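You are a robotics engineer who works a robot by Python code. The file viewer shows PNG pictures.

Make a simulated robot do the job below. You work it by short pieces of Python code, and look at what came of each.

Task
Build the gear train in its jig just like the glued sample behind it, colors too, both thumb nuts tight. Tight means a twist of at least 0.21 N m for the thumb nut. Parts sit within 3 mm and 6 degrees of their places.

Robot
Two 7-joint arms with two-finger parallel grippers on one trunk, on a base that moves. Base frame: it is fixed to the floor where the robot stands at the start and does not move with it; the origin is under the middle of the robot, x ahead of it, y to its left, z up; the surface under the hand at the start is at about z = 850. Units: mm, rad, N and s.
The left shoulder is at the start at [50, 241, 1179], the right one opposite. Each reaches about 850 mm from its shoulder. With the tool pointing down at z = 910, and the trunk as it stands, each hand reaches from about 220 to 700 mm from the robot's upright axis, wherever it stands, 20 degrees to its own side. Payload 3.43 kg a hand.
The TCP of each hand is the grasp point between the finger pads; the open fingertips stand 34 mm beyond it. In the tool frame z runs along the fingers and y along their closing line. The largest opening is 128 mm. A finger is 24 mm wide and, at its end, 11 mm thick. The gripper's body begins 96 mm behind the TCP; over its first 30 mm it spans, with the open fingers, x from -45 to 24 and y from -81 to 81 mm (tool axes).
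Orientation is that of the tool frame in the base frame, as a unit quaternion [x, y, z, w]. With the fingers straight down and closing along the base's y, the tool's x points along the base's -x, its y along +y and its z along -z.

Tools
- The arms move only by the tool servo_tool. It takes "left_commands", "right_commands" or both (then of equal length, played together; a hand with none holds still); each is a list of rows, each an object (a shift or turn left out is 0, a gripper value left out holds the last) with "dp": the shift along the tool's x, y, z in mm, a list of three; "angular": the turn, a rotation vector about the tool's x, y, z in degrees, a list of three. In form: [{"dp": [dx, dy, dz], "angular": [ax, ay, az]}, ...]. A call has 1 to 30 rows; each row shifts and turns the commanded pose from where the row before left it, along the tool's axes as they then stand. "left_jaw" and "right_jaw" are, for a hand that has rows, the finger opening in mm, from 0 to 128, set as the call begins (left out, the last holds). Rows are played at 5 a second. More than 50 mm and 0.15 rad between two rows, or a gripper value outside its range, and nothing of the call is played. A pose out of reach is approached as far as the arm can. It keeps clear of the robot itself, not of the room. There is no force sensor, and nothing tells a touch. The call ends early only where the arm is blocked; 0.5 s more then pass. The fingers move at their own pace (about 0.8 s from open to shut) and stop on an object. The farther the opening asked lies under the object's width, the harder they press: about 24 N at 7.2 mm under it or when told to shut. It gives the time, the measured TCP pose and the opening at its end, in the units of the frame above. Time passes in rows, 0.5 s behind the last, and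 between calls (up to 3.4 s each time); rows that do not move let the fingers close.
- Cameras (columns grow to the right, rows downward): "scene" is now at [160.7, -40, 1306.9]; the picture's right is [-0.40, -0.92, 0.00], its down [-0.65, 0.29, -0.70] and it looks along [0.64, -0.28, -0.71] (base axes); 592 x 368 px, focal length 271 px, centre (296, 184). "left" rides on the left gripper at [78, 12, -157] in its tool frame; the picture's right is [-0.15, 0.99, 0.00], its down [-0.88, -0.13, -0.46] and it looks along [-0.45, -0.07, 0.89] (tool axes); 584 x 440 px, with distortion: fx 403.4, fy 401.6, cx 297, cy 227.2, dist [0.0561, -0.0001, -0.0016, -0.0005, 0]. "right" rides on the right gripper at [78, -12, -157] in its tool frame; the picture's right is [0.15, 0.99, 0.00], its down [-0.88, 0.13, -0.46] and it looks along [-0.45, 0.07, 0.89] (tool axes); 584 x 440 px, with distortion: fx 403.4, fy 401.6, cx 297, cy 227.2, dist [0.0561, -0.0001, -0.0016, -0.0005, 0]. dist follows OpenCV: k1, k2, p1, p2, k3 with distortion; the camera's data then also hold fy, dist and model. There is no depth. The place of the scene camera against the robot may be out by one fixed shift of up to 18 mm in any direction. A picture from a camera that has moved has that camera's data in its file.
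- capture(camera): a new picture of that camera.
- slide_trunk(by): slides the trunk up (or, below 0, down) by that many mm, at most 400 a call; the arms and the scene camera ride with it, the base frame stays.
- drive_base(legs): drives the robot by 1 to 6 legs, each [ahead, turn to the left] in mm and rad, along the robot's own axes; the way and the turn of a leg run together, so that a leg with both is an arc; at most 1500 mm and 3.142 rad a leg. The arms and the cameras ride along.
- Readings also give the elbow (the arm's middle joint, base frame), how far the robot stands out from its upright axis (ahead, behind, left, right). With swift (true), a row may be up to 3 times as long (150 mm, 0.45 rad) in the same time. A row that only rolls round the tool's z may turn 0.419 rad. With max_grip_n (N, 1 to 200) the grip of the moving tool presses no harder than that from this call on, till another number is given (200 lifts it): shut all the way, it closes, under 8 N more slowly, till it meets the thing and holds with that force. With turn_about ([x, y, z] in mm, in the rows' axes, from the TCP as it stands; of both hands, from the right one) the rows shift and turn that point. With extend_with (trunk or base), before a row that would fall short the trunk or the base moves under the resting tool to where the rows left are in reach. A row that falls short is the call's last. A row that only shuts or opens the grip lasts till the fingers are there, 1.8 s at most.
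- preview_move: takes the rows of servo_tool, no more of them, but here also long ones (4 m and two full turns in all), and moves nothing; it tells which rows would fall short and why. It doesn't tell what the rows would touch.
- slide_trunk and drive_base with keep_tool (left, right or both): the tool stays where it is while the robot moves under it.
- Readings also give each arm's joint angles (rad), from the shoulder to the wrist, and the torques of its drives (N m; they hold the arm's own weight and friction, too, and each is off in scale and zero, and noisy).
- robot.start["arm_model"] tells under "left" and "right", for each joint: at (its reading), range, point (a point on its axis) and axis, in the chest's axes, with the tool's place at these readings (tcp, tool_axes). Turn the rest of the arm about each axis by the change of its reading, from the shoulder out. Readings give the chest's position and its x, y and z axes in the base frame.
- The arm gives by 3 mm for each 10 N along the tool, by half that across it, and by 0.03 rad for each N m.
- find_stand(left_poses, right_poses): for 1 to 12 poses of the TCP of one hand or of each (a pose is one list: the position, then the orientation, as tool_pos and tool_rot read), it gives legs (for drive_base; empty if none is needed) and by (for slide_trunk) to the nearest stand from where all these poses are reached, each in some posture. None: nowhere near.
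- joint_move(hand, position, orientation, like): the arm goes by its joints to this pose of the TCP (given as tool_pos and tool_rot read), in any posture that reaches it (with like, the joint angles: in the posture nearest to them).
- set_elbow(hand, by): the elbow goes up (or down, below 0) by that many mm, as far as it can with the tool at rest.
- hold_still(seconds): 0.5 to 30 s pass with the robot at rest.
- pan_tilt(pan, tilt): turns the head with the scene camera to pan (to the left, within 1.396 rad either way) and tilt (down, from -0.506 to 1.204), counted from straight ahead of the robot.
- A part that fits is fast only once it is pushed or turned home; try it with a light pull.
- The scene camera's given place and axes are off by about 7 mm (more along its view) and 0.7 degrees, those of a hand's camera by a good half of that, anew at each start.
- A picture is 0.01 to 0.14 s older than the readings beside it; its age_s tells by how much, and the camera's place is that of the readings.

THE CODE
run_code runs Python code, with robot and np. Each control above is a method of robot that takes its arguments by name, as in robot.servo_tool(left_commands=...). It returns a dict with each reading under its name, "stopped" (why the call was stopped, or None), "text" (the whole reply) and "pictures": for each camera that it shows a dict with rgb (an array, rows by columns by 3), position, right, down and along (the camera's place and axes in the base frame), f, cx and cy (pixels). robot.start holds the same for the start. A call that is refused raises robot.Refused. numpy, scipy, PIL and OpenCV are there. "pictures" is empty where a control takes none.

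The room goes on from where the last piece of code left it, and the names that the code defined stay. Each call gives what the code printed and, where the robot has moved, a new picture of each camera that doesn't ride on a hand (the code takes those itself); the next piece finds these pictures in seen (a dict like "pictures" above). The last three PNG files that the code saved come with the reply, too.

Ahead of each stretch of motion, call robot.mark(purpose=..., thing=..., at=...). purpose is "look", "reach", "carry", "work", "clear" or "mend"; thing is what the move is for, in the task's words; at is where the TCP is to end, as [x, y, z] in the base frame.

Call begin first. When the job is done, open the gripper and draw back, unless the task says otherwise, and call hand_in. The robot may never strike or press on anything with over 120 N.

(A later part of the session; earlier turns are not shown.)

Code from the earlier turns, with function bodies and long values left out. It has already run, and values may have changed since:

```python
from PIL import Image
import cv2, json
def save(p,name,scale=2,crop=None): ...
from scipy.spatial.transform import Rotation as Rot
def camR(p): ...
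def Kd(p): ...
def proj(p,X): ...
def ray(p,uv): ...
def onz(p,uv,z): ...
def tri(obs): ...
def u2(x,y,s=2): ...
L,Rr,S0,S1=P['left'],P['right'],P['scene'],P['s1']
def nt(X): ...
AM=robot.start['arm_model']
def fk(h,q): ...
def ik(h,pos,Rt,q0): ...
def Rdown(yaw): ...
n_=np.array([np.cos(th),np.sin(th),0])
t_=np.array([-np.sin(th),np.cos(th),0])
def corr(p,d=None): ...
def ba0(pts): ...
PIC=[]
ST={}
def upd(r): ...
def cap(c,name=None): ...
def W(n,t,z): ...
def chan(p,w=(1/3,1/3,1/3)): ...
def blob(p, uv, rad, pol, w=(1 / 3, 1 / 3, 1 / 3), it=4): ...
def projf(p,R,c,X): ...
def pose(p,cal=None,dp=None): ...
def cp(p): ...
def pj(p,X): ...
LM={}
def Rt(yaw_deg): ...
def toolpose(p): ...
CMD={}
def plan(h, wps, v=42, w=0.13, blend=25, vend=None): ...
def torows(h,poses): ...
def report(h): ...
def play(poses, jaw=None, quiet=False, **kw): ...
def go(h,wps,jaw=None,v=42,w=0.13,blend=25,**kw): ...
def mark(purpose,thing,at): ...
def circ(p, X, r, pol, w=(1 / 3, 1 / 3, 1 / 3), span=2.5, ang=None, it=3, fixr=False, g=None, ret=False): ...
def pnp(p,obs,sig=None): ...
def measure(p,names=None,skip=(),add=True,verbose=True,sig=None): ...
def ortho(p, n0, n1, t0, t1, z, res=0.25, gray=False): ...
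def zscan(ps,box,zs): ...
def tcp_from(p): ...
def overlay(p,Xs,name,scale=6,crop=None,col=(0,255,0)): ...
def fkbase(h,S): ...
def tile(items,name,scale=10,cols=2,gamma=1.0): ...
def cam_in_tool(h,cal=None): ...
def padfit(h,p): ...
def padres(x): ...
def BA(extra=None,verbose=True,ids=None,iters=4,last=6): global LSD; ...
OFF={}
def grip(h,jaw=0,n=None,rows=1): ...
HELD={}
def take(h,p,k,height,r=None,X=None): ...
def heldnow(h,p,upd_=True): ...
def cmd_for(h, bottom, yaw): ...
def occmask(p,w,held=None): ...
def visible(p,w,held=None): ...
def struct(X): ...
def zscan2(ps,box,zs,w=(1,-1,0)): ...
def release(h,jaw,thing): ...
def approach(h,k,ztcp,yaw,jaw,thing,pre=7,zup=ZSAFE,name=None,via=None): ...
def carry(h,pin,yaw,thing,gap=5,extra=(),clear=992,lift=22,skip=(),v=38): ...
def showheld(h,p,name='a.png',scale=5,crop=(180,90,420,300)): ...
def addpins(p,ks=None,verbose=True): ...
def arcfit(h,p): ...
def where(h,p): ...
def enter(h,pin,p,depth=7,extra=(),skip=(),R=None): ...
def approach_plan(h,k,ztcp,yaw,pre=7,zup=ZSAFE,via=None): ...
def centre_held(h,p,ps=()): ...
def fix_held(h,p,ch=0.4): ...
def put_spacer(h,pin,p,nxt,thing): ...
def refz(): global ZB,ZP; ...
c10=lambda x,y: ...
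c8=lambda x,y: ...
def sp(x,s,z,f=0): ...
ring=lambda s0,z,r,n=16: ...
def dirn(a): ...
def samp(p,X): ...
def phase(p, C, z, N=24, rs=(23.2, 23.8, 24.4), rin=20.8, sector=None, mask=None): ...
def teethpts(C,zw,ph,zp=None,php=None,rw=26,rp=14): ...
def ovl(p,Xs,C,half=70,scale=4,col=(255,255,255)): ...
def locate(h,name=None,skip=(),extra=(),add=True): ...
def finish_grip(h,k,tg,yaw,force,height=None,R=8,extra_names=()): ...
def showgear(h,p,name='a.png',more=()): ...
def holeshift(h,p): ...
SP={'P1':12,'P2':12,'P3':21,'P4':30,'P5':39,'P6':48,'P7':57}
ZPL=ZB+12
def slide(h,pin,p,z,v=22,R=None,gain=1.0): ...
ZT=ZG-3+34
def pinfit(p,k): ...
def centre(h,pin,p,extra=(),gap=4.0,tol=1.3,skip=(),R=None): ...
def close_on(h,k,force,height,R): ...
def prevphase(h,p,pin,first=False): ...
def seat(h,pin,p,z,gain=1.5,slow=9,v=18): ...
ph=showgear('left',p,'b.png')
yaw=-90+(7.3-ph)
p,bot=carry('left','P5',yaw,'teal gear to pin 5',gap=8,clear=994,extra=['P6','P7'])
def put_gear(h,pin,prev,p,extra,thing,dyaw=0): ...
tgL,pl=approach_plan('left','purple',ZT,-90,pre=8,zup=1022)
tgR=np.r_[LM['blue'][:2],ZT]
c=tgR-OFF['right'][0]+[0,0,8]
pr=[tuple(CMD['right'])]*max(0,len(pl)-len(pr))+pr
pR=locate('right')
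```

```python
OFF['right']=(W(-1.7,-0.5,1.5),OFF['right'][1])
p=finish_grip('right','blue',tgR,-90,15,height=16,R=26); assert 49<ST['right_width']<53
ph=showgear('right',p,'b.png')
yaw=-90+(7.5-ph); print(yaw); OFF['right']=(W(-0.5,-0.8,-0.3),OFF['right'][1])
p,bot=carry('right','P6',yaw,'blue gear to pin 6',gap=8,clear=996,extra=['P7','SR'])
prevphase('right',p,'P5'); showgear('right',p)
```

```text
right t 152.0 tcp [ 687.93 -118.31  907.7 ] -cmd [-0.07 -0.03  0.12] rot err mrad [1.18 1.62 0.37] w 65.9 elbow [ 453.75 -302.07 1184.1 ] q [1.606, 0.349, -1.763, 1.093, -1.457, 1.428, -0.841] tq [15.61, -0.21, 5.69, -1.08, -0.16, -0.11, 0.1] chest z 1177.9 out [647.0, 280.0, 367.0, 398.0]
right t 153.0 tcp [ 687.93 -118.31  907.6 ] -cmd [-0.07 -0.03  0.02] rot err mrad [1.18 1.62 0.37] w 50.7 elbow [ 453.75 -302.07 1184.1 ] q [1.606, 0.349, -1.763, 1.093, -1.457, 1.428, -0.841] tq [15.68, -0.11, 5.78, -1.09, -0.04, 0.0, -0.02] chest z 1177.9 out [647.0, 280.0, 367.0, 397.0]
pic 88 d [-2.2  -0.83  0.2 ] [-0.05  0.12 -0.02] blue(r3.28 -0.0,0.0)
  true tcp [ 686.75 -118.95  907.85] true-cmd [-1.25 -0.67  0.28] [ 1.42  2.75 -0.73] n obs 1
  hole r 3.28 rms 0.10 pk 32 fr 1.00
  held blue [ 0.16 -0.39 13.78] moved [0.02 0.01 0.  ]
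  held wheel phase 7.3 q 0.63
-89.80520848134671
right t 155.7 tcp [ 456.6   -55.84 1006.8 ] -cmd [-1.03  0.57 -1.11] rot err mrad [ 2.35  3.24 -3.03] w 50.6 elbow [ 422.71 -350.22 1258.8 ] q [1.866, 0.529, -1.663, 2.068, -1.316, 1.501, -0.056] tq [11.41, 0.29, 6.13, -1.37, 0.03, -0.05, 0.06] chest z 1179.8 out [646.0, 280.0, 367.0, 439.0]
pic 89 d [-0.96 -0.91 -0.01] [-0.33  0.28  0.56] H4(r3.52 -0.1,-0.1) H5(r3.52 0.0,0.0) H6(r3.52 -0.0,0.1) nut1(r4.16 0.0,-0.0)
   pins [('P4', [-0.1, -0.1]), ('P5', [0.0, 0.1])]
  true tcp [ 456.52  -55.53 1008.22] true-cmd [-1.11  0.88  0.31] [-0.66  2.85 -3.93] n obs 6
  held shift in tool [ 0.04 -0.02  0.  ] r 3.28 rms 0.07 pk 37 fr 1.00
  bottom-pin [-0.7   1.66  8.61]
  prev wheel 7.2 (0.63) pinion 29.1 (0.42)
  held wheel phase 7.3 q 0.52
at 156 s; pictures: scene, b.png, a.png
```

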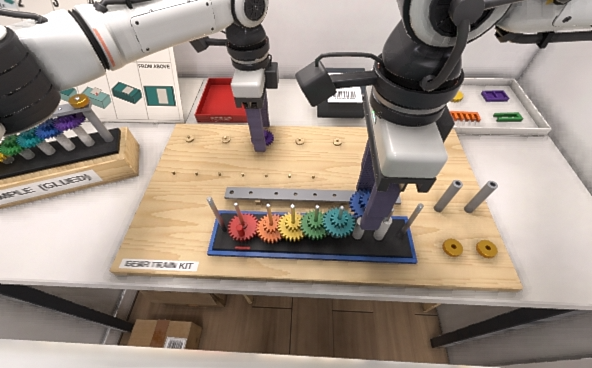

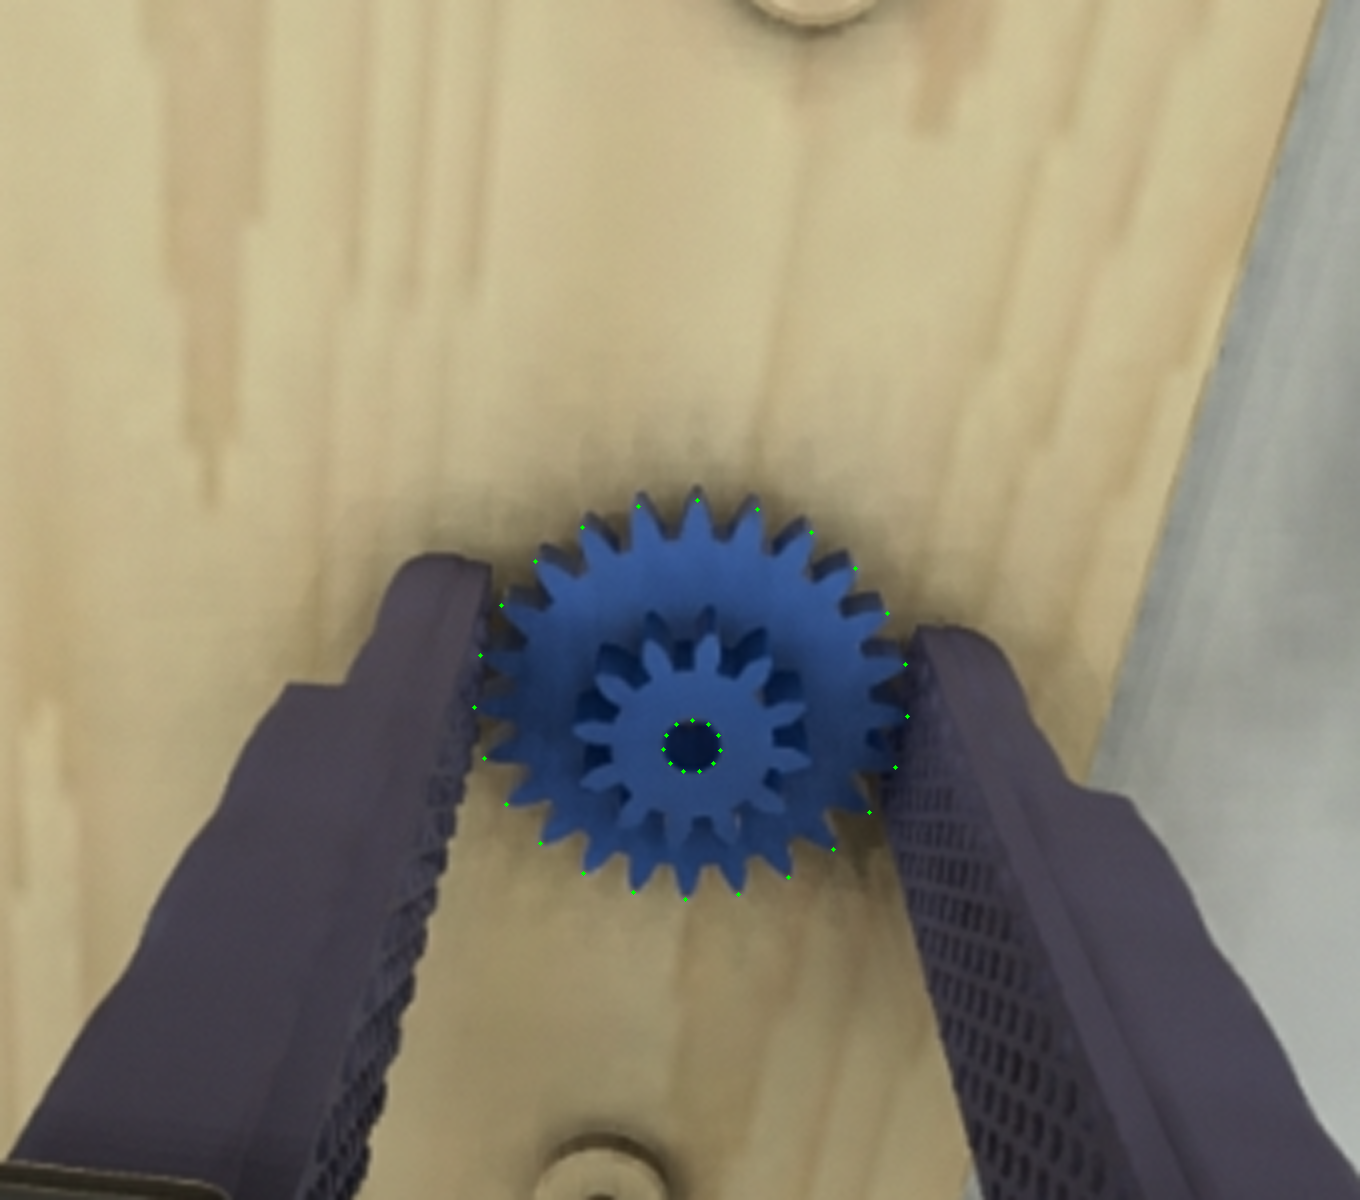

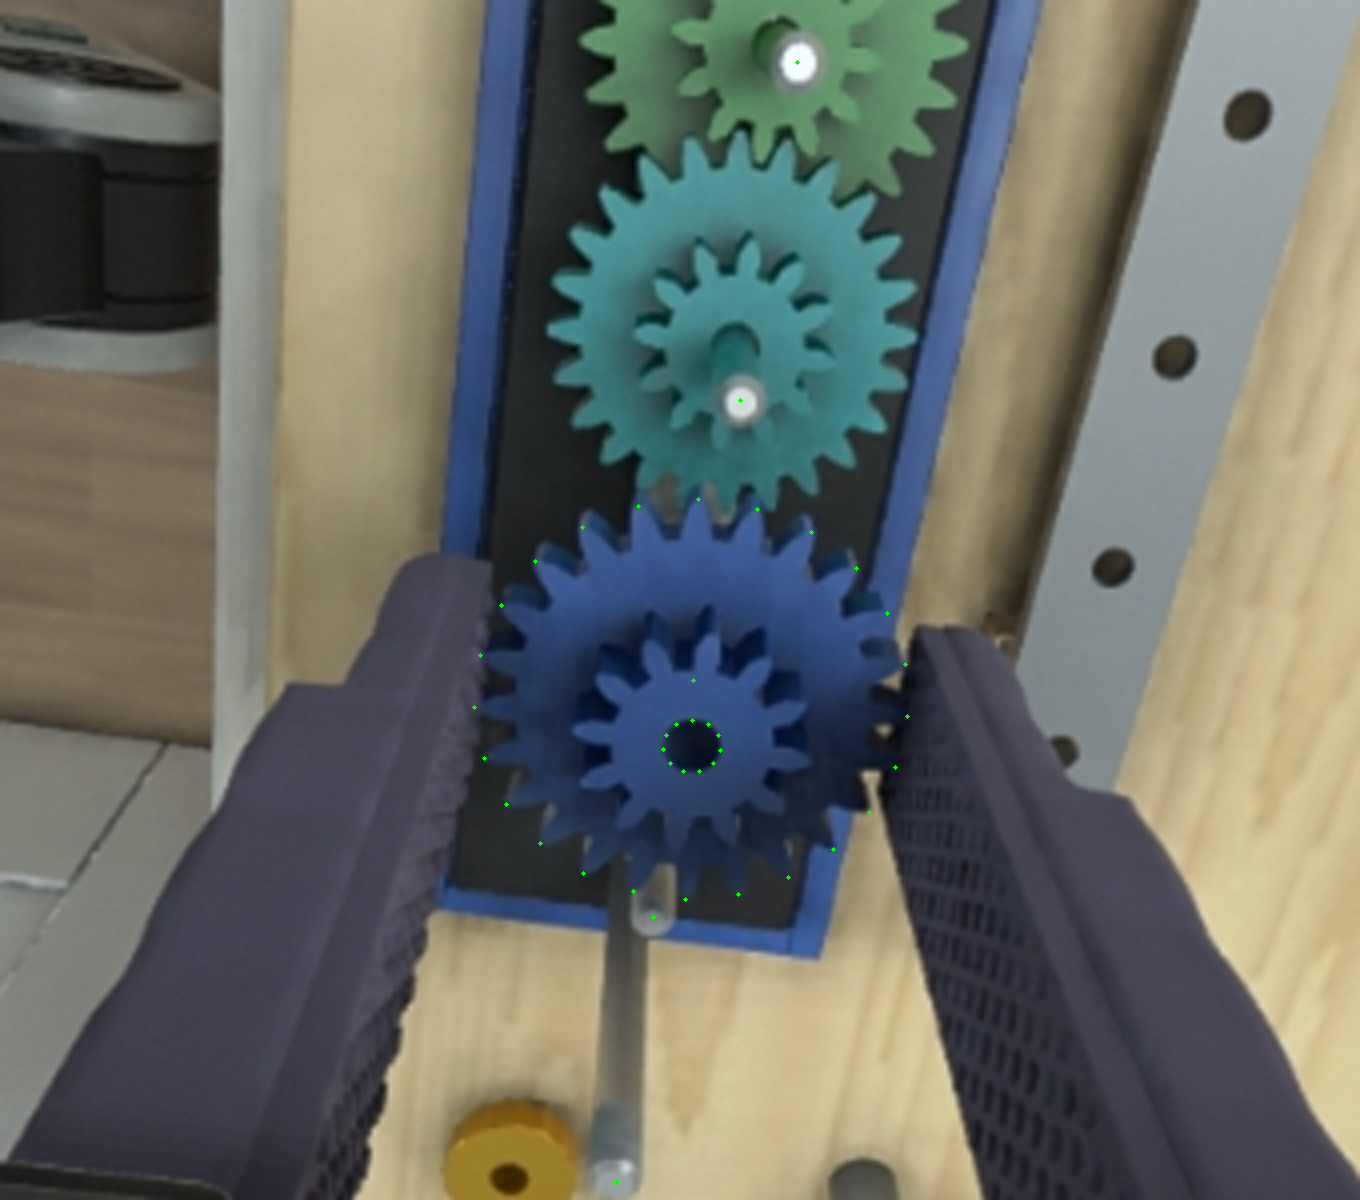

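```python
q=put_gear('right','P6','P5',p,['P7','SR'],'blue gear onto pin 6',0.4)
```

```text
right t 156.2 tcp [ 456.88  -57.01 1004.7 ] -cmd [-1.31  0.73  0.4 ] rot err mrad [ 1.17  1.62 -2.81] w 50.6 elbow [ 423.25 -354.77 1259.2 ] q [1.861, 0.532, -1.669, 2.07, -1.325, 1.497, -0.066] tq [11.13, -0.25, 5.99, -1.68, -0.09, -0.11, -0.01] chest z 1179.8 out [646.0, 280.0, 367.0, 440.0]
pic 90 d [-0.74 -0.54  1.12] [-0.66  0.18  0.25] H4(r3.53 0.0,-0.1) H5(r3.53 -0.0,-0.0) H6(r3.51 -0.0,0.1) nut1(r4.19 0.0,0.0)
   pins [('P4', [-0.1, -0.1]), ('P5', [0.1, 0.0])]
  true tcp [ 457.17  -56.64 1005.49] true-cmd [-1.02  1.09  1.19] [-0.44  3.03 -2.22] n obs 6
  bottom-pin [-0.06  0.55  5.88]
right t 157.5 tcp [457.45 -57.14 991.6 ] -cmd [-0.8   1.15  0.18] rot err mrad [ 6.75  2.54 -4.42] w 50.6 elbow [ 419.41 -355.91 1249.2 ] q [1.836, 0.543, -1.684, 2.082, -1.356, 1.477, -0.066] tq [10.38, 0.33, 4.27, -1.22, -0.43, 1.06, 0.07] chest z 1179.8 out [646.0, 280.0, 367.0, 443.0]
pic 91 d [-0.91 -0.43  0.1 ] [-0.27  0.34  0.22] H4(r3.56 -0.0,-0.0) H5(r3.55 -0.0,0.0) H6(r3.52 0.0,0.0)
   pins [('P4', [-0.1, -0.0]), ('P5', [0.1, 0.0])]
  true tcp [457.09 -57.55 993.32] true-cmd [-1.16  0.74  1.89] [ 5.46  4.04 -2.1 ] n obs 5
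  bottom-pin [-0.17 -0.18 -6.29]
  hole shift [-0.69 -0.02 -0.  ] r 3.22 fr 1.00
  held wheel phase 7.6 q 0.48
Traceback (most recent call last):
  File "code64", line 2, in <module>
    q=put_gear('right','P6','P5',p,['P7','SR'],'blue gear onto pin 6',0.4)
  File "code61", line 7, in put_gear
    assert abs(where(h,q)[1][2]-LM[pin][2]+7)<2.2 and (np.linalg.norm(s)<0.6 or fr<0.7),'entry doubtful'
           ^^^^^^^^^^^^^^^^^^^^^^^^^^^^^^^^^^^^^^^^^^^^^^^^^^^^^^^^^^^^^^^^^^^^^^^^^^^^
AssertionError: entry doubtful
at 158 s; pictures: scene, b.png
```

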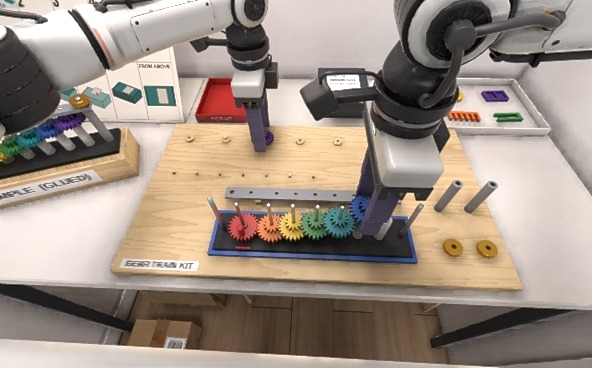

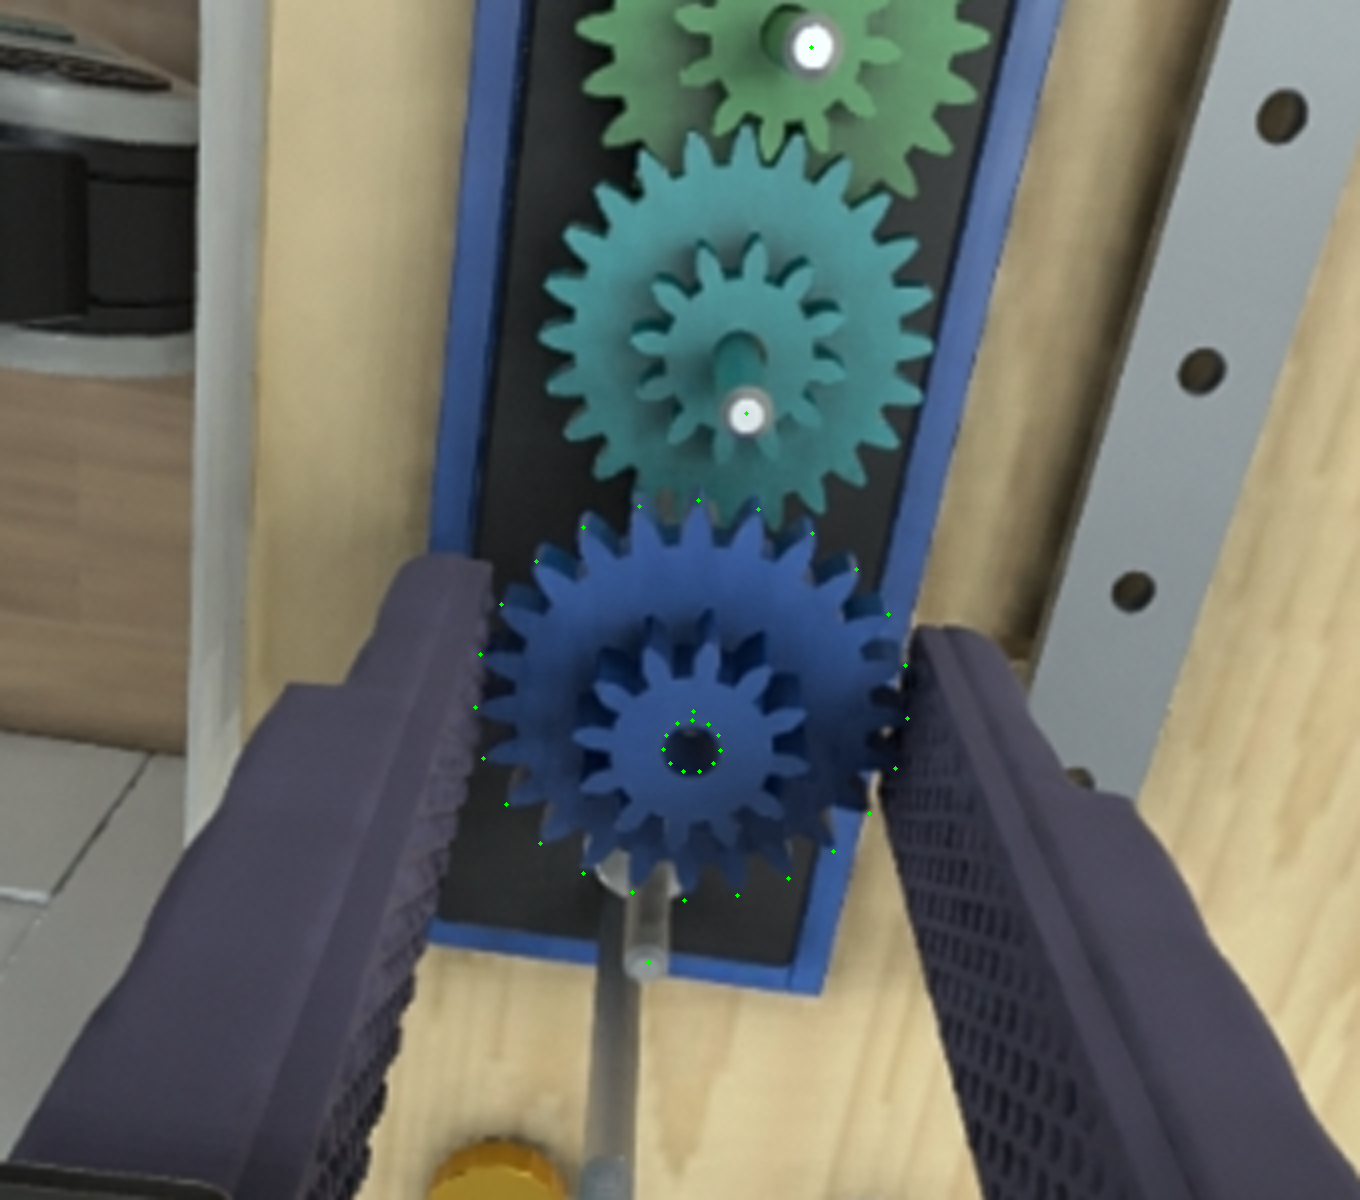

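```python
go('right',[(CMD['right'][0]+W(-0.3,1.6,-1.0),CMD['right'][1]),(CMD['right'][0]+W(-0.3,1.6,-6),CMD['right'][1])],v=3)
q=locate('right',extra=['P7']); print(nt(where('right',q)[1]-LM['P6'])); holeshift('right',q); showgear('right',q,'b.png')
```

```text
right t 158.7 tcp [456.81 -57.13 985.2 ] -cmd [-1.14 -0.45 -0.22] rot err mrad [ 1.17  1.62 -1.63] w 50.6 elbow [ 427.15 -352.87 1245.5 ] q [1.824, 0.536, -1.695, 2.084, -1.375, 1.468, -0.058] tq [10.18, 0.38, 5.11, -1.7, -0.17, 0.65, 0.01] chest z 1179.8 out [646.0, 280.0, 367.0, 442.0]
pic 92 d [-1.57 -0.75  1.49] [-0.4   0.15  0.22] H4(r3.55 0.0,-0.2) H5(r3.54 -0.1,0.1) H6(r3.52 -0.0,0.2)
   pins [('P4', [-0.1, -0.1]), ('P5', [0.0, 0.2])]
  true tcp [457.11 -57.1  986.16] true-cmd [-0.84 -0.41  0.74] [ 1.33  2.03 -2.66] n obs 5
[ -0.09   0.15 -13.45]
  hole shift [-0.61 -0.   -0.  ] r 3.28 fr 0.92
  held wheel phase 7.3 q 0.53
at 159 s; pictures: scene, b.png
```

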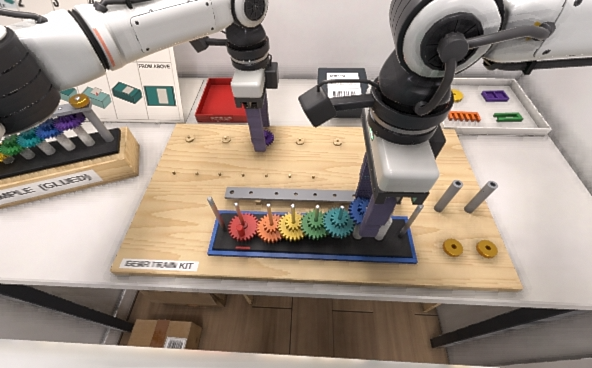

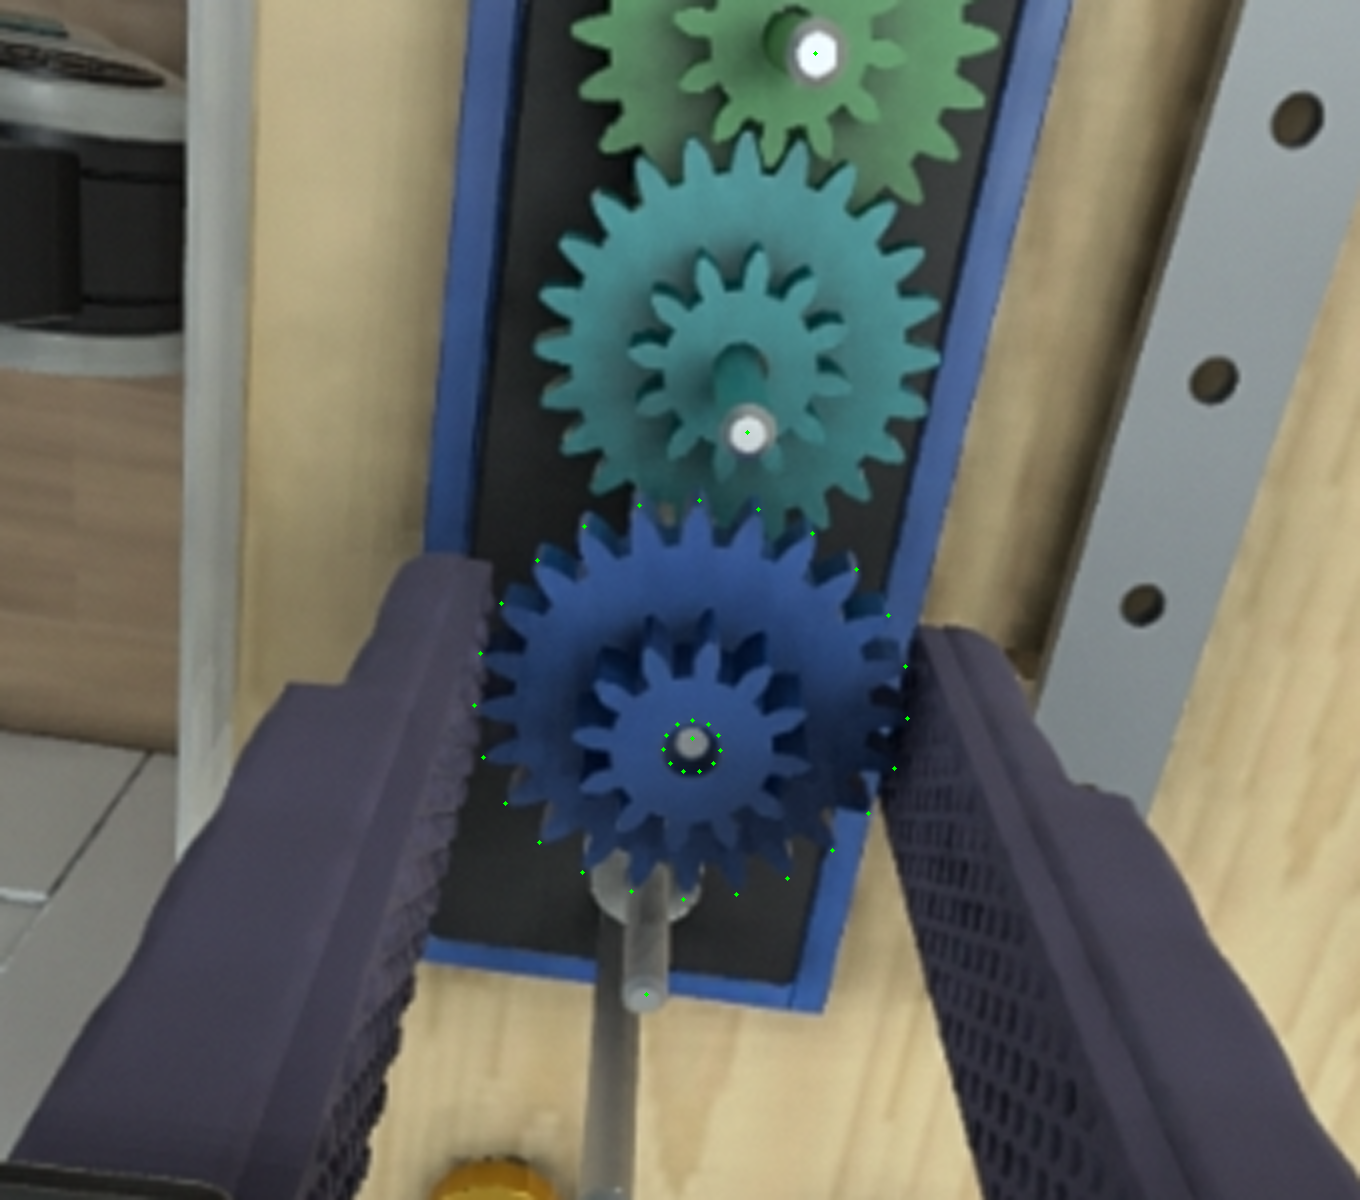

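```python
top,bot=where('right',q); dz=ZPL+48+0.3-bot[2]; c0,R0=CMD['right']
play({'right':[(c0+W(0,0.8,dz*f),R0) for f in (0.15,0.4,0.62,0.76,0.89,1.0)]})
q=locate('right',skip=[k for k in LM if k[0] in 'PS']); print(nt(where('right',q)[1]-np.r_[LM['P6'][:2],ZPL+48])); prevphase('right',q,'P5'); showgear('right',q)
```

```text
right t 160.1 tcp [457.39 -56.32 961.1 ] -cmd [-0.56 -0.43  0.71] rot err mrad [-0.46  2.79 -1.63] w 50.6 elbow [ 425.59 -354.22 1232.4 ] q [1.78, 0.529, -1.731, 2.091, -1.436, 1.436, -0.045] tq [9.37, -0.57, 4.54, -1.18, -0.16, -0.02, 0.07] chest z 1179.9 out [646.0, 280.0, 367.0, 441.0]
pic 93 d [-1.75 -0.01  0.19] [-0.08  0.44  0.15] H4(r3.58 0.0,-0.0) H5(r3.55 -0.0,-0.0) H6(r3.56 -0.0,0.1)
  true tcp [456.99 -57.24 962.33] true-cmd [-0.96 -1.36  1.95] [-1.12  3.71 -2.22] n obs 3
[-0.26 -0.07  1.5 ]
  prev wheel 6.6 (0.61) pinion 28.4 (0.51)
  held wheel phase 7.4 q 0.47
at 160 s; pictures: scene, a.png
```

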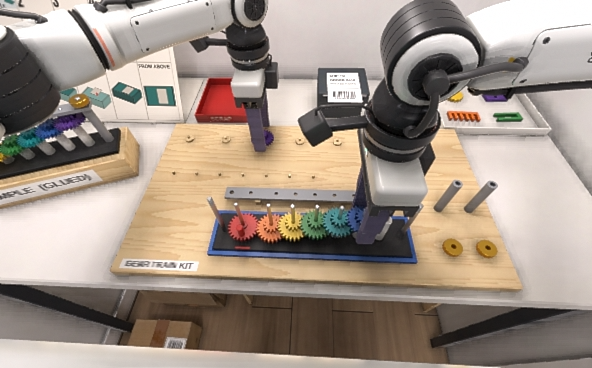

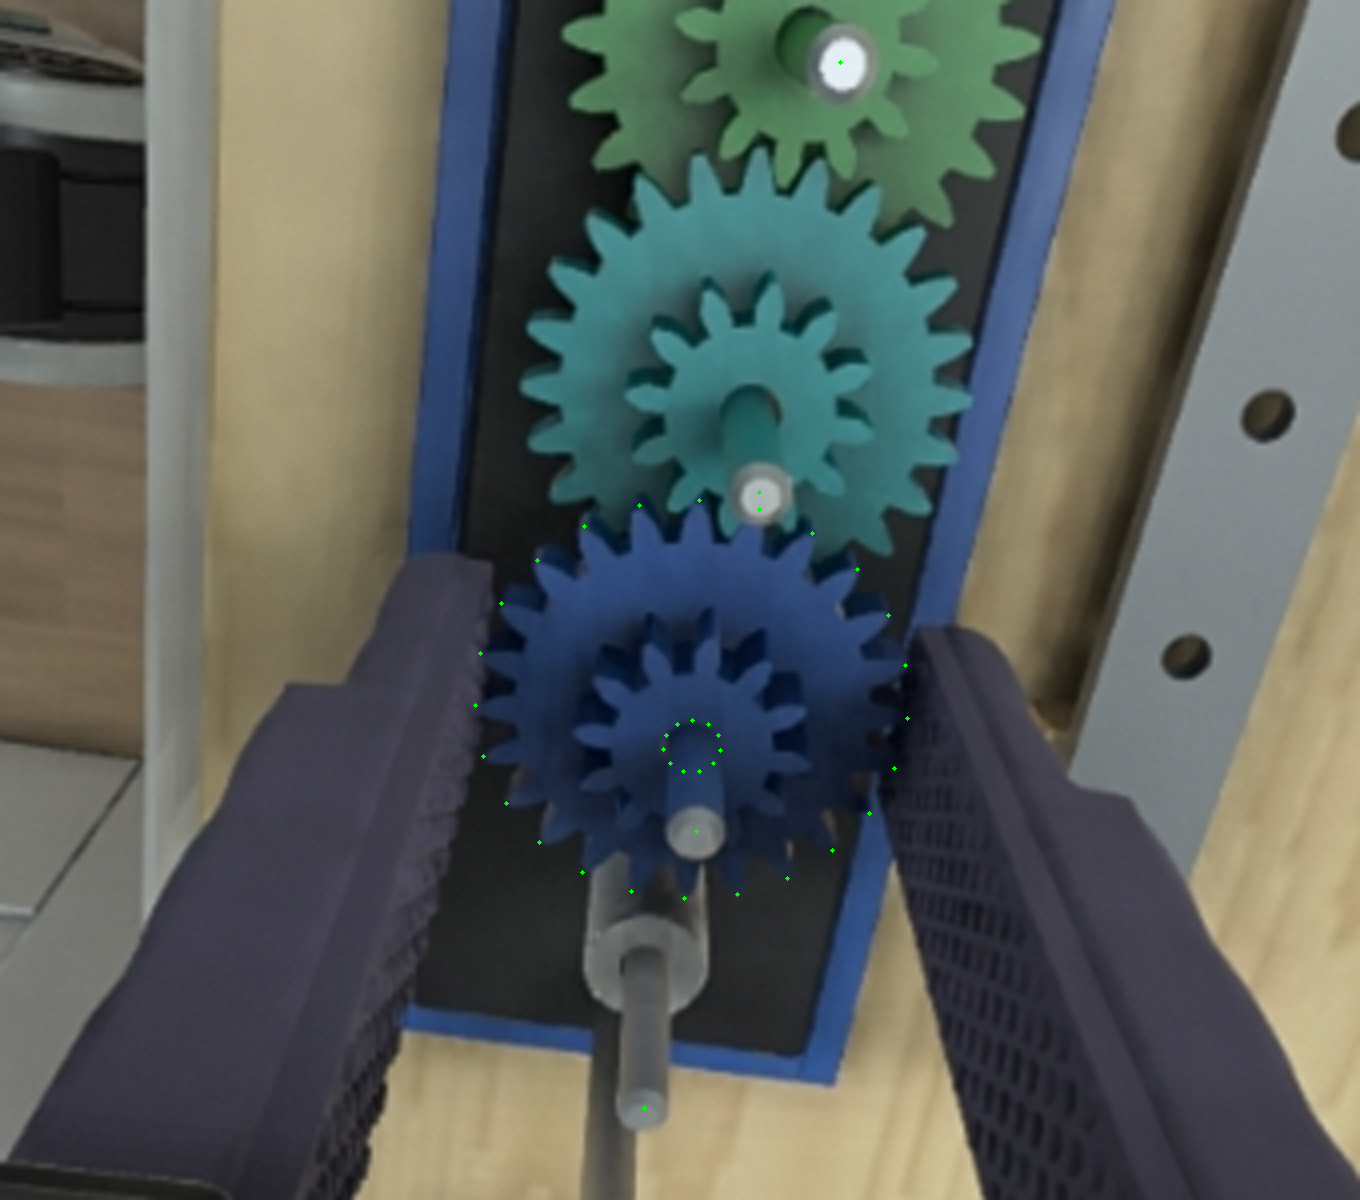

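```python
def chestT():
    return np.array(ST['chest position'],float),np.array(ST['chest axes']).T
def simpath(h,q,poses,chest=None):
    c,C=chestT() if chest is None else chest; q=np.array(q,float); out=[]
    for pos,R in poses:
        pc=C.T@(pos-c); Rc=C.T@R
        for it in range(30):
            p_,R_,pt,ax=fk(h,q); e=np.r_[pc-p_,Rot.from_matrix(Rc@R_.T).as_rotvec()*300]
            if np.linalg.norm(e)<0.05: break
            J=np.array([np.r_[np.cross(a,p_-b),a*300] for a,b in zip(ax,pt)]).T
            q=q+np.linalg.pinv(J)@(e*min(1,8/np.linalg.norm(e)))
        out.append((q.copy(),c+C@fk(h,q)[2][3]))
    return out
def line(a,b,Ra,Rb,n=10): return [(a+(b-a)*f,Ra@Rot.from_rotvec(f*Rot.from_matrix(Ra.T@Rb).as_rotvec()).as_matrix()) for f in np.linspace(0,1,n+1)[1:]]
o=simpath('right',[1.606,0.349,-1.763,1.093,-1.457,1.428,-0.841],line(W(688,-118,908),W(640,-106,1020),Rt(-90),Rt(-90))+line(W(640,-106,1020),W(457,-56,1007),Rt(-90),Rt(-90)))
print(o[-1][0],nt(o[-1][1]),'actual [1.866 0.529 -1.663 2.068 -1.316 1.501 -0.056] [422.7 -350.2 1258.8]')
def swivel(h,q,dz):
    q=np.array(q,float); z0=fk(h,q)[2][3][2]; p0,R0,_,_=fk(h,q)
    for i in range(400):
        p_,R_,pt,ax=fk(h,q)
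        if abs(pt[3][2]-z0)>=abs(dz): break
        J=np.array([np.r_[np.cross(a,p_-b),a*300] for a,b in zip(ax,pt)]).T; nvec=np.linalg.svd(J)[2][-1]
        if (fk(h,q+1e-3*nvec)[2][3][2]-pt[3][2])*dz<0: nvec=-nvec
        q=q+0.01*nvec+np.linalg.pinv(J)@np.r_[p0-p_,Rot.from_matrix(R0@R_.T).as_rotvec()*300]
    return q
a=W(457,-57,1030); q0=simpath('right',ST['right_joint angles'],line(CMD['right'][0],a,Rt(-90),Rt(-90)))[-1][0]
for dz in (0,60,100):
    q1=swivel('right',q0,dz) if dz else q0; print('raise',dz,q1)
    for k,z in(('pil1',950),('pil2',950),('nut1',908),('nut2',908),('SR',1000),('SL',1000)):
        b=np.r_[LM[k][:2],z]; o=simpath('right',q1,line(a,b,Rt(-90),Rt(-90))); print('  ',k,o[-1][0],nt(o[-1][1]),'margin',round(553+nt(o[-1][1])[1]-62))
for nm,pp_,uv,z in(('floor1',L,u2(52,10),0),('floor2',L,u2(78,160),0),('floor3',S0,u2(1043,815,2.5),0),('floor4',S0,u2(1085,915,2.5),0),('tableR',S0,u2(1428,635,2.5),851),('corner',S0,u2(1100,248,2.5),851)): print(nm,nt(onz(cp(pp_),uv,z)))
```

```text
[ 1.86  0.53 -1.66  2.07 -1.32  1.5  -0.06] [ 420.59 -354.12 1258.09] actual [1.866 0.529 -1.663 2.068 -1.316 1.501 -0.056] [422.7 -350.2 1258.8]
raise 0 [ 1.9   0.54 -1.62  2.05 -1.27  1.54 -0.07]
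   pil1 [ 1.75  0.96 -1.77  1.99 -1.5   1.48 -0.56] [ 345.62 -456.24 1210.97] margin 35
   pil2 [ 1.76  1.1  -1.78  1.97 -1.51  1.5  -0.72] [ 309.53 -481.18 1205.07] margin 10
   nut1 [ 1.7   1.1  -1.86  2.29 -1.64  1.4  -0.38] [ 312.3  -480.32 1195.09] margin 11
   nut2 [ 1.71  1.28 -1.86  2.27 -1.64  1.43 -0.59] [ 260.81 -504.75 1188.85] margin -14
   SR [ 1.85  0.79 -1.68  2.18 -1.35  1.53 -0.2 ] [ 378.67 -419.22 1242.74] margin 72
   SL [ 1.83 -0.21 -1.64  1.41 -1.3   1.49  0.03] [ 444.86 -129.2  1255.25] margin 362
raise 60 [ 2.15  0.5  -1.89  2.05 -1.12  1.33 -0.15]
   pil1 [ 2.03  0.9  -2.12  1.99 -1.38  1.3  -0.59] [ 344.79 -444.63 1262.33] margin 46
   pil2 [ 2.06  1.05 -2.15  1.97 -1.41  1.35 -0.74] [ 310.05 -472.9  1249.51] margin 18
   nut1 [ 2.03  1.01 -2.23  2.29 -1.56  1.22 -0.38] [ 318.92 -467.97 1247.46] margin 23
   nut2 [ 2.07  1.22 -2.27  2.27 -1.59  1.29 -0.58] [ 266.61 -499.01 1226.15] margin -8
   SR [ 2.14  0.73 -1.99  2.18 -1.24  1.32 -0.26] [ 364.09 -407.04 1302.91] margin 84
   SL [ 2.01 -0.24 -1.82  1.41 -1.08  1.32 -0.04] [ 425.91 -121.14 1301.89] margin 370
raise 100 [ 2.31  0.43 -2.07  2.05 -1.01  1.19 -0.24]
   pil1 [ 2.2   0.81 -2.34  1.99 -1.27  1.16 -0.62] [ 344.19 -427.42 1301.18] margin 64
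   pil2 [ 2.24  0.96 -2.4   1.97 -1.31  1.21 -0.77] [ 311.53 -459.24 1286.24] margin 32
   nut1 [ 2.24  0.89 -2.49  2.29 -1.48  1.04 -0.39] [ 324.91 -446.29 1294.63] margin 45
   nut2 [ 2.32  1.11 -2.57  2.27 -1.52  1.14 -0.58] [ 274.39 -485.86 1267.68] margin 5
   SR [ 2.32  0.65 -2.2   2.18 -1.14  1.17 -0.32] [ 350.99 -388.26 1345.36] margin 103
   SL [ 2.13 -0.28 -1.94  1.41 -0.91  1.21 -0.12] [ 407.82 -110.96 1329.5 ] margin 380
floor1 [ 329.87 -552.41    0.  ]
floor2 [ 528.6  -545.78    0.  ]
floor3 [ 506.66 -558.06   -0.  ]
floor4 [ 352.48 -562.76    0.  ]
tableR [ 368.2  -537.61  851.  ]
corner [ 985.74 -581.05  851.  ]
at 160 s; pictures: none, as the robot has not moved
```

```python
c_,C_=chestT()
for dzt in (0,45):
  ch=(c_+[0,0,dzt],C_)
  qq=simpath('right',q0,line(a,a,Rt(-90),Rt(-90),3),ch)[-1][0]
  for dz in (-90,-130,-170):
    q1=swivel('right',qq,dz); print('trunk',dzt,'elbow',dz,q1)
    for k,z in(('pil1',950),('pil2',950),('pil2',1060),('nut1',908),('nut2',908),('nut2',1020),('SR',1070),('SL',1070),('H4',920)):
        b=np.r_[LM[k][:2],z]; o=simpath('right',q1,line(a,b,Rt(-90),Rt(-90)),ch); print('  ',k,z,o[-1][0],nt(o[-1][1]),'margin',round(553+nt(o[-1][1])[1]-62))
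```

```text
trunk 0 elbow -90 [ 1.54  0.49 -1.24  2.05 -1.45  1.86 -0.  ]
   pil1 950 [ 1.35  0.95 -1.28  1.99 -1.65  1.72 -0.56] [ 346.77 -454.33 1141.78] margin 37
   pil2 950 [ 1.32  1.09 -1.25  1.97 -1.64  1.71 -0.72] [ 310.73 -479.65 1146.97] margin 11
   pil2 1060 [ 1.52  1.03 -1.12  1.9  -1.46  1.96 -0.69] [ 330.27 -469.38 1179.36] margin 22
   nut1 908 [ 1.23  1.1  -1.33  2.29 -1.73  1.62 -0.41] [ 304.36 -480.99 1131.86] margin 10
   nut2 908 [ 1.2   1.28 -1.3   2.27 -1.7   1.57 -0.6 ] [ 255.48 -504.87 1146.57] margin -14
   nut2 1020 [ 1.41  1.24 -1.1   2.24 -1.41  1.85 -0.56] [ 270.86 -500.89 1170.15] margin -10
   SR 1070 [ 1.58  0.71 -1.13  2.1  -1.33  1.95 -0.13] [ 401.91 -401.26 1190.88] margin 90
   SL 1070 [ 1.71 -0.25 -1.3   1.34 -1.49  1.83  0.04] [ 447.86 -119.15 1226.27] margin 372
   H4 920 [ 1.39  0.26 -1.43  1.66 -1.74  1.68 -0.19] [ 455.22 -274.38 1127.56] margin 217
trunk 0 elbow -130 [ 1.39  0.43 -1.08  2.05 -1.53  2.01  0.01]
   pil1 950 [ 1.18  0.91 -1.07  1.99 -1.72  1.84 -0.57] [ 347.32 -446.75 1110.22] margin 44
   pil2 950 [ 1.14  1.05 -1.02  1.97 -1.7   1.8  -0.73] [ 312.08 -473.88 1118.98] margin 17
   pil2 1060 [ 1.35  0.97 -0.9   1.9  -1.53  2.07 -0.68] [ 340.57 -460.4  1151.22] margin 31
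   nut1 908 [ 1.02  1.07 -1.1   2.29 -1.77  1.73 -0.43] [ 300.61 -475.93 1101.76] margin 15
   nut2 908 [ 0.97  1.26 -1.05  2.27 -1.74  1.65 -0.61] [ 253.25 -502.33 1124.83] margin -11
   nut2 1020 [ 1.19  1.19 -0.84  2.24 -1.45  1.95 -0.55] [ 278.94 -495.41 1143.89] margin -4
   SR 1070 [ 1.43  0.64 -0.95  2.1  -1.39  2.09 -0.1 ] [ 412.74 -384.57 1153.89] margin 106
   SL 1070 [ 1.61 -0.28 -1.19  1.34 -1.62  1.94  0.04] [ 447.89 -110.03 1198.49] margin 381
   H4 920 [ 1.27  0.24 -1.29  1.66 -1.85  1.79 -0.22] [ 449.01 -267.56 1094.94] margin 223
trunk 0 elbow -170 [ 1.25  0.35 -0.93  2.05 -1.62  2.17  0.01]
   pil1 950 [ 1.02  0.84 -0.86  1.99 -1.81  1.96 -0.6 ] [ 347.92 -433.32 1076.3 ] margin 58
   pil2 950 [ 0.97  0.98 -0.79  1.97 -1.78  1.92 -0.75] [ 314.32 -462.72 1086.58] margin 28
   pil2 1060 [ 1.2   0.88 -0.69  1.9  -1.62  2.2  -0.68] [ 352.85 -444.83 1119.97] margin 46
   nut1 908 [ 0.82  0.99 -0.86  2.29 -1.83  1.85 -0.46] [ 296.1  -464.89 1065.51] margin 26
   nut2 908 [ 0.73  1.19 -0.77  2.27 -1.79  1.75 -0.63] [ 250.71 -495.65 1094.18] margin -5
   nut2 1020 [ 0.96  1.08 -0.57  2.24 -1.51  2.09 -0.54] [ 292.04 -481.39 1104.94] margin 10
   SR 1070 [ 1.28  0.53 -0.77  2.1  -1.46  2.25 -0.07] [ 421.77 -358.57 1115.03] margin 132
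   SL 1070 [ 1.51 -0.32 -1.08  1.34 -1.76  2.05  0.03] [ 443.9   -98.08 1171.69] margin 393
   H4 920 [ 1.16  0.2  -1.16  1.66 -1.96  1.91 -0.26] [ 440.37 -256.49 1064.51] margin 235
trunk 45 elbow -90 [ 1.47  0.52 -1.32  2.09 -1.55  1.79 -0.01]
   pil1 950 [ 1.3   0.96 -1.37  1.98 -1.72  1.61 -0.57] [ 343.08 -455.52 1177.13] margin 35
   pil2 950 [ 1.29  1.1  -1.35  1.96 -1.7   1.58 -0.72] [ 307.8  -480.31 1184.49] margin 11
   pil2 1060 [ 1.47  1.07 -1.21  1.94 -1.52  1.84 -0.7 ] [ 319.43 -476.27 1215.21] margin 15
   nut1 908 [ 1.19  1.1  -1.45  2.26 -1.85  1.51 -0.41] [ 303.42 -479.72 1167.76] margin 11
   nut2 908 [ 1.17  1.27 -1.43  2.24 -1.82  1.45 -0.6 ] [ 257.66 -503.17 1184.13] margin -12
   nut2 1020 [ 1.37  1.28 -1.23  2.27 -1.52  1.72 -0.59] [ 260.78 -504.51 1209.8 ] margin -14
   SR 1070 [ 1.52  0.75 -1.22  2.16 -1.42  1.86 -0.15] [ 395.11 -410.05 1218.86] margin 81
   SL 1070 [ 1.62 -0.23 -1.35  1.39 -1.56  1.78  0.05] [ 452.25 -123.25 1242.62] margin 368
   H4 920 [ 1.33  0.26 -1.49  1.64 -1.81  1.6  -0.21] [ 450.93 -274.6  1152.34] margin 216
trunk 45 elbow -130 [ 1.32  0.47 -1.16  2.09 -1.63  1.93 -0.02]
   pil1 950 [ 1.13  0.93 -1.16  1.98 -1.79  1.72 -0.59] [ 339.88 -450.09 1146.92] margin 41
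   pil2 950 [ 1.1   1.07 -1.13  1.96 -1.76  1.68 -0.74] [ 305.63 -476.24 1158.15] margin 15
   pil2 1060 [ 1.29  1.03 -0.99  1.94 -1.58  1.94 -0.7 ] [ 325.76 -469.74 1187.75] margin 21
   nut1 908 [ 0.99  1.07 -1.23  2.26 -1.89  1.6  -0.44] [ 295.69 -476.62 1140.35] margin 14
   nut2 908 [ 0.95  1.25 -1.19  2.24 -1.85  1.52 -0.62] [ 252.38 -501.52 1164.33] margin -11
   nut2 1020 [ 1.14  1.24 -0.98  2.27 -1.55  1.8  -0.58] [ 263.85 -501.36 1187.47] margin -10
   SR 1070 [ 1.35  0.69 -1.03  2.16 -1.49  2.   -0.13] [ 401.64 -396.76 1180.87] margin 94
   SL 1070 [ 1.51 -0.26 -1.25  1.39 -1.7   1.89  0.05] [ 450.05 -115.31 1213.28] margin 376
   H4 920 [ 1.21  0.25 -1.36  1.64 -1.92  1.71 -0.24] [ 442.25 -269.88 1120.54] margin 221
trunk 45 elbow -170 [ 1.17  0.4  -1.01  2.09 -1.73  2.09 -0.03]
   pil1 950 [ 0.97  0.87 -0.96  1.98 -1.87  1.83 -0.62] [ 336.45 -439.55 1114.3 ] margin 51
   pil2 950 [ 0.92  1.01 -0.9   1.96 -1.84  1.78 -0.76] [ 303.7  -467.77 1127.82] margin 23
   pil2 1060 [ 1.13  0.95 -0.77  1.94 -1.66  2.06 -0.71] [ 333.76 -457.52 1156.18] margin 33
   nut1 908 [ 0.79  1.02 -0.99  2.26 -1.94  1.71 -0.48] [ 286.76 -469.06 1108.66] margin 22
   nut2 908 [ 0.72  1.21 -0.92  2.24 -1.89  1.61 -0.64] [ 246.08 -497.11 1138.97] margin -6
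   nut2 1020 [ 0.91  1.17 -0.7   2.27 -1.6   1.92 -0.58] [ 268.93 -493.31 1155.21] margin -2
   SR 1070 [ 1.2   0.6  -0.85  2.16 -1.57  2.15 -0.12] [ 406.44 -374.84 1140.39] margin 116
   SL 1070 [ 1.4  -0.3  -1.14  1.39 -1.84  2.    0.02] [ 443.68 -104.34 1185.04] margin 387
   H4 920 [ 1.1   0.21 -1.22  1.64 -2.03  1.82 -0.29] [ 431.27 -260.8  1090.64] margin 230
at 160 s; pictures: none, as the robot has not moved
```

```python
rg=np.array(AM['right']['range'])
def scan(k,z,dzt=0,back=0,Rr_=None):
    ch=(c_+[0,0,dzt]-back*n_,C_); b=np.r_[LM[k][:2],z]; Rr_=Rt(-90) if Rr_ is None else Rr_
    qq=simpath('right',q0,line(a+[0,0,dzt]-back*n_,b,Rt(-90),Rr_),ch)[-1][0]; out=[]
    m0=553+nt(ch[0]+C_@fk('right',qq)[2][3])[1]-62
    for sg in(-1,1):
        best=None
        for dz in range(10,260,10):
            q1=swivel('right',qq if best is None else best[0],sg*10)
            if np.any(q1<rg[:,0]+.05) or np.any(q1>rg[:,1]-.05): break
            e=nt(ch[0]+C_@fk('right',q1)[2][3]); best=(q1,e,round(553+e[1]-62))
        out.append(best)
    print(k,z,'trunk',dzt,'back',back,'plain %.0f'%m0,'| low',out[0],'| high',out[1])
for dzt in(-100,0,48): scan('nut2',908,dzt)
for back in (60,90): scan('nut2',908,0,back)
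scan('pil2',950,0); scan('pil2',950,48); scan('pil2',1060,48)
```

```text
nut2 908 trunk -100 back 0 plain -13 | low (array([ 1.14,  1.2 , -0.84,  2.25, -1.48,  1.92, -0.56]), array([ 275.47, -496.2 , 1038.74]), -5) | high (array([ 2.6 ,  1.13, -2.5 ,  2.25, -1.24,  1.38, -0.67]), array([ 242.15, -487.98, 1194.7 ]), 3)
nut2 908 trunk 0 back 0 plain -14 | low (array([ 0.49,  1.04, -0.46,  2.27, -1.88,  1.93, -0.68]), array([ 248.15, -475.77, 1043.19]), 15) | high (array([ 2.23,  1.16, -2.46,  2.27, -1.55,  1.21, -0.58]), array([ 270.94, -492.29, 1250.34]), -1)
nut2 908 trunk 48 back 0 plain -10 | low (array([ 0.29,  0.93, -0.37,  2.23, -2.08,  1.92, -0.79]), array([ 226.83, -457.22, 1050.09]), 34) | high (array([ 2.1 ,  1.1 , -2.52,  2.23, -1.67,  1.07, -0.53]), array([ 291.81, -484.75, 1290.  ]), 6)
nut2 908 trunk 0 back 60 plain 4 | low (array([ 0.7 ,  0.95, -0.62,  2.04, -1.92,  1.93, -0.77]), array([ 229.9 , -458.24, 1045.35]), 33) | high (array([ 2.21,  0.97, -2.48,  2.04, -1.41,  1.1 , -0.7 ]), array([ 253.37, -461.83, 1277.1 ]), 29)
nut2 908 trunk 0 back 90 plain 15 | low (array([ 0.78,  0.89, -0.67,  1.92, -1.95,  1.93, -0.83]), array([ 219.76, -446.85, 1046.37]), 44) | high (array([ 2.19,  0.87, -2.51,  1.92, -1.32,  1.05, -0.78]), array([ 243.38, -443.11, 1288.04]), 48)
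pil2 950 trunk 0 back 0 plain 10 | low (array([ 0.94,  0.96, -0.76,  1.97, -1.8 ,  1.94, -0.75]), array([ 314.79, -460.07, 1080.51]), 31) | high (array([ 2.3 ,  0.92, -2.48,  1.97, -1.27,  1.16, -0.78]), array([ 312.35, -452.14, 1300.32]), 39)
pil2 950 trunk 48 back 0 plain 11 | low (array([ 0.71,  0.88, -0.61,  1.96, -1.98,  1.95, -0.83]), array([ 301.09, -445.29, 1082.42]), 46) | high (array([ 2.15,  0.93, -2.45,  1.96, -1.38,  1.09, -0.74]), array([ 327.35, -453.4 , 1322.57]), 38)
pil2 1060 trunk 48 back 0 plain 11 | low (array([ 1.27,  1.02, -0.97,  1.95, -1.59,  1.94, -0.7 ]), array([ 325.59, -469.3 , 1187.16]), 22) | high (array([ 2.46,  0.9 , -2.49,  1.95, -1.13,  1.27, -0.84]), array([ 293.73, -448.19, 1375.81]), 43)
at 160 s; pictures: none, as the robot has not moved
```

```python
def wallview(p,tw,res=2.5):
    nn,zz=np.meshgrid(np.arange(500,-100,-res),np.arange(900,-100,-res))
    X=nn[...,None]*n_+tw*t_+zz[...,None]*np.array([0,0,1.]); uv=pj(p,X.reshape(-1,3)).reshape(*nn.shape,2).astype(np.float32)
    return cv2.remap(np.ascontiguousarray(p['rgb']),uv[...,0],uv[...,1],cv2.INTER_LINEAR)
ids=(13,46,53,89,4)
Image.fromarray(np.vstack([np.hstack([wallview(PIC[i],tw) for i in ids]) for tw in(-550,-580)])).resize((1800,1200)).save('a.png')
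save(PIC[89],'b.png',2); save(PIC[46],'c.png',2)
```

```text
at 160 s; pictures: a.png, b.png, c.png
```

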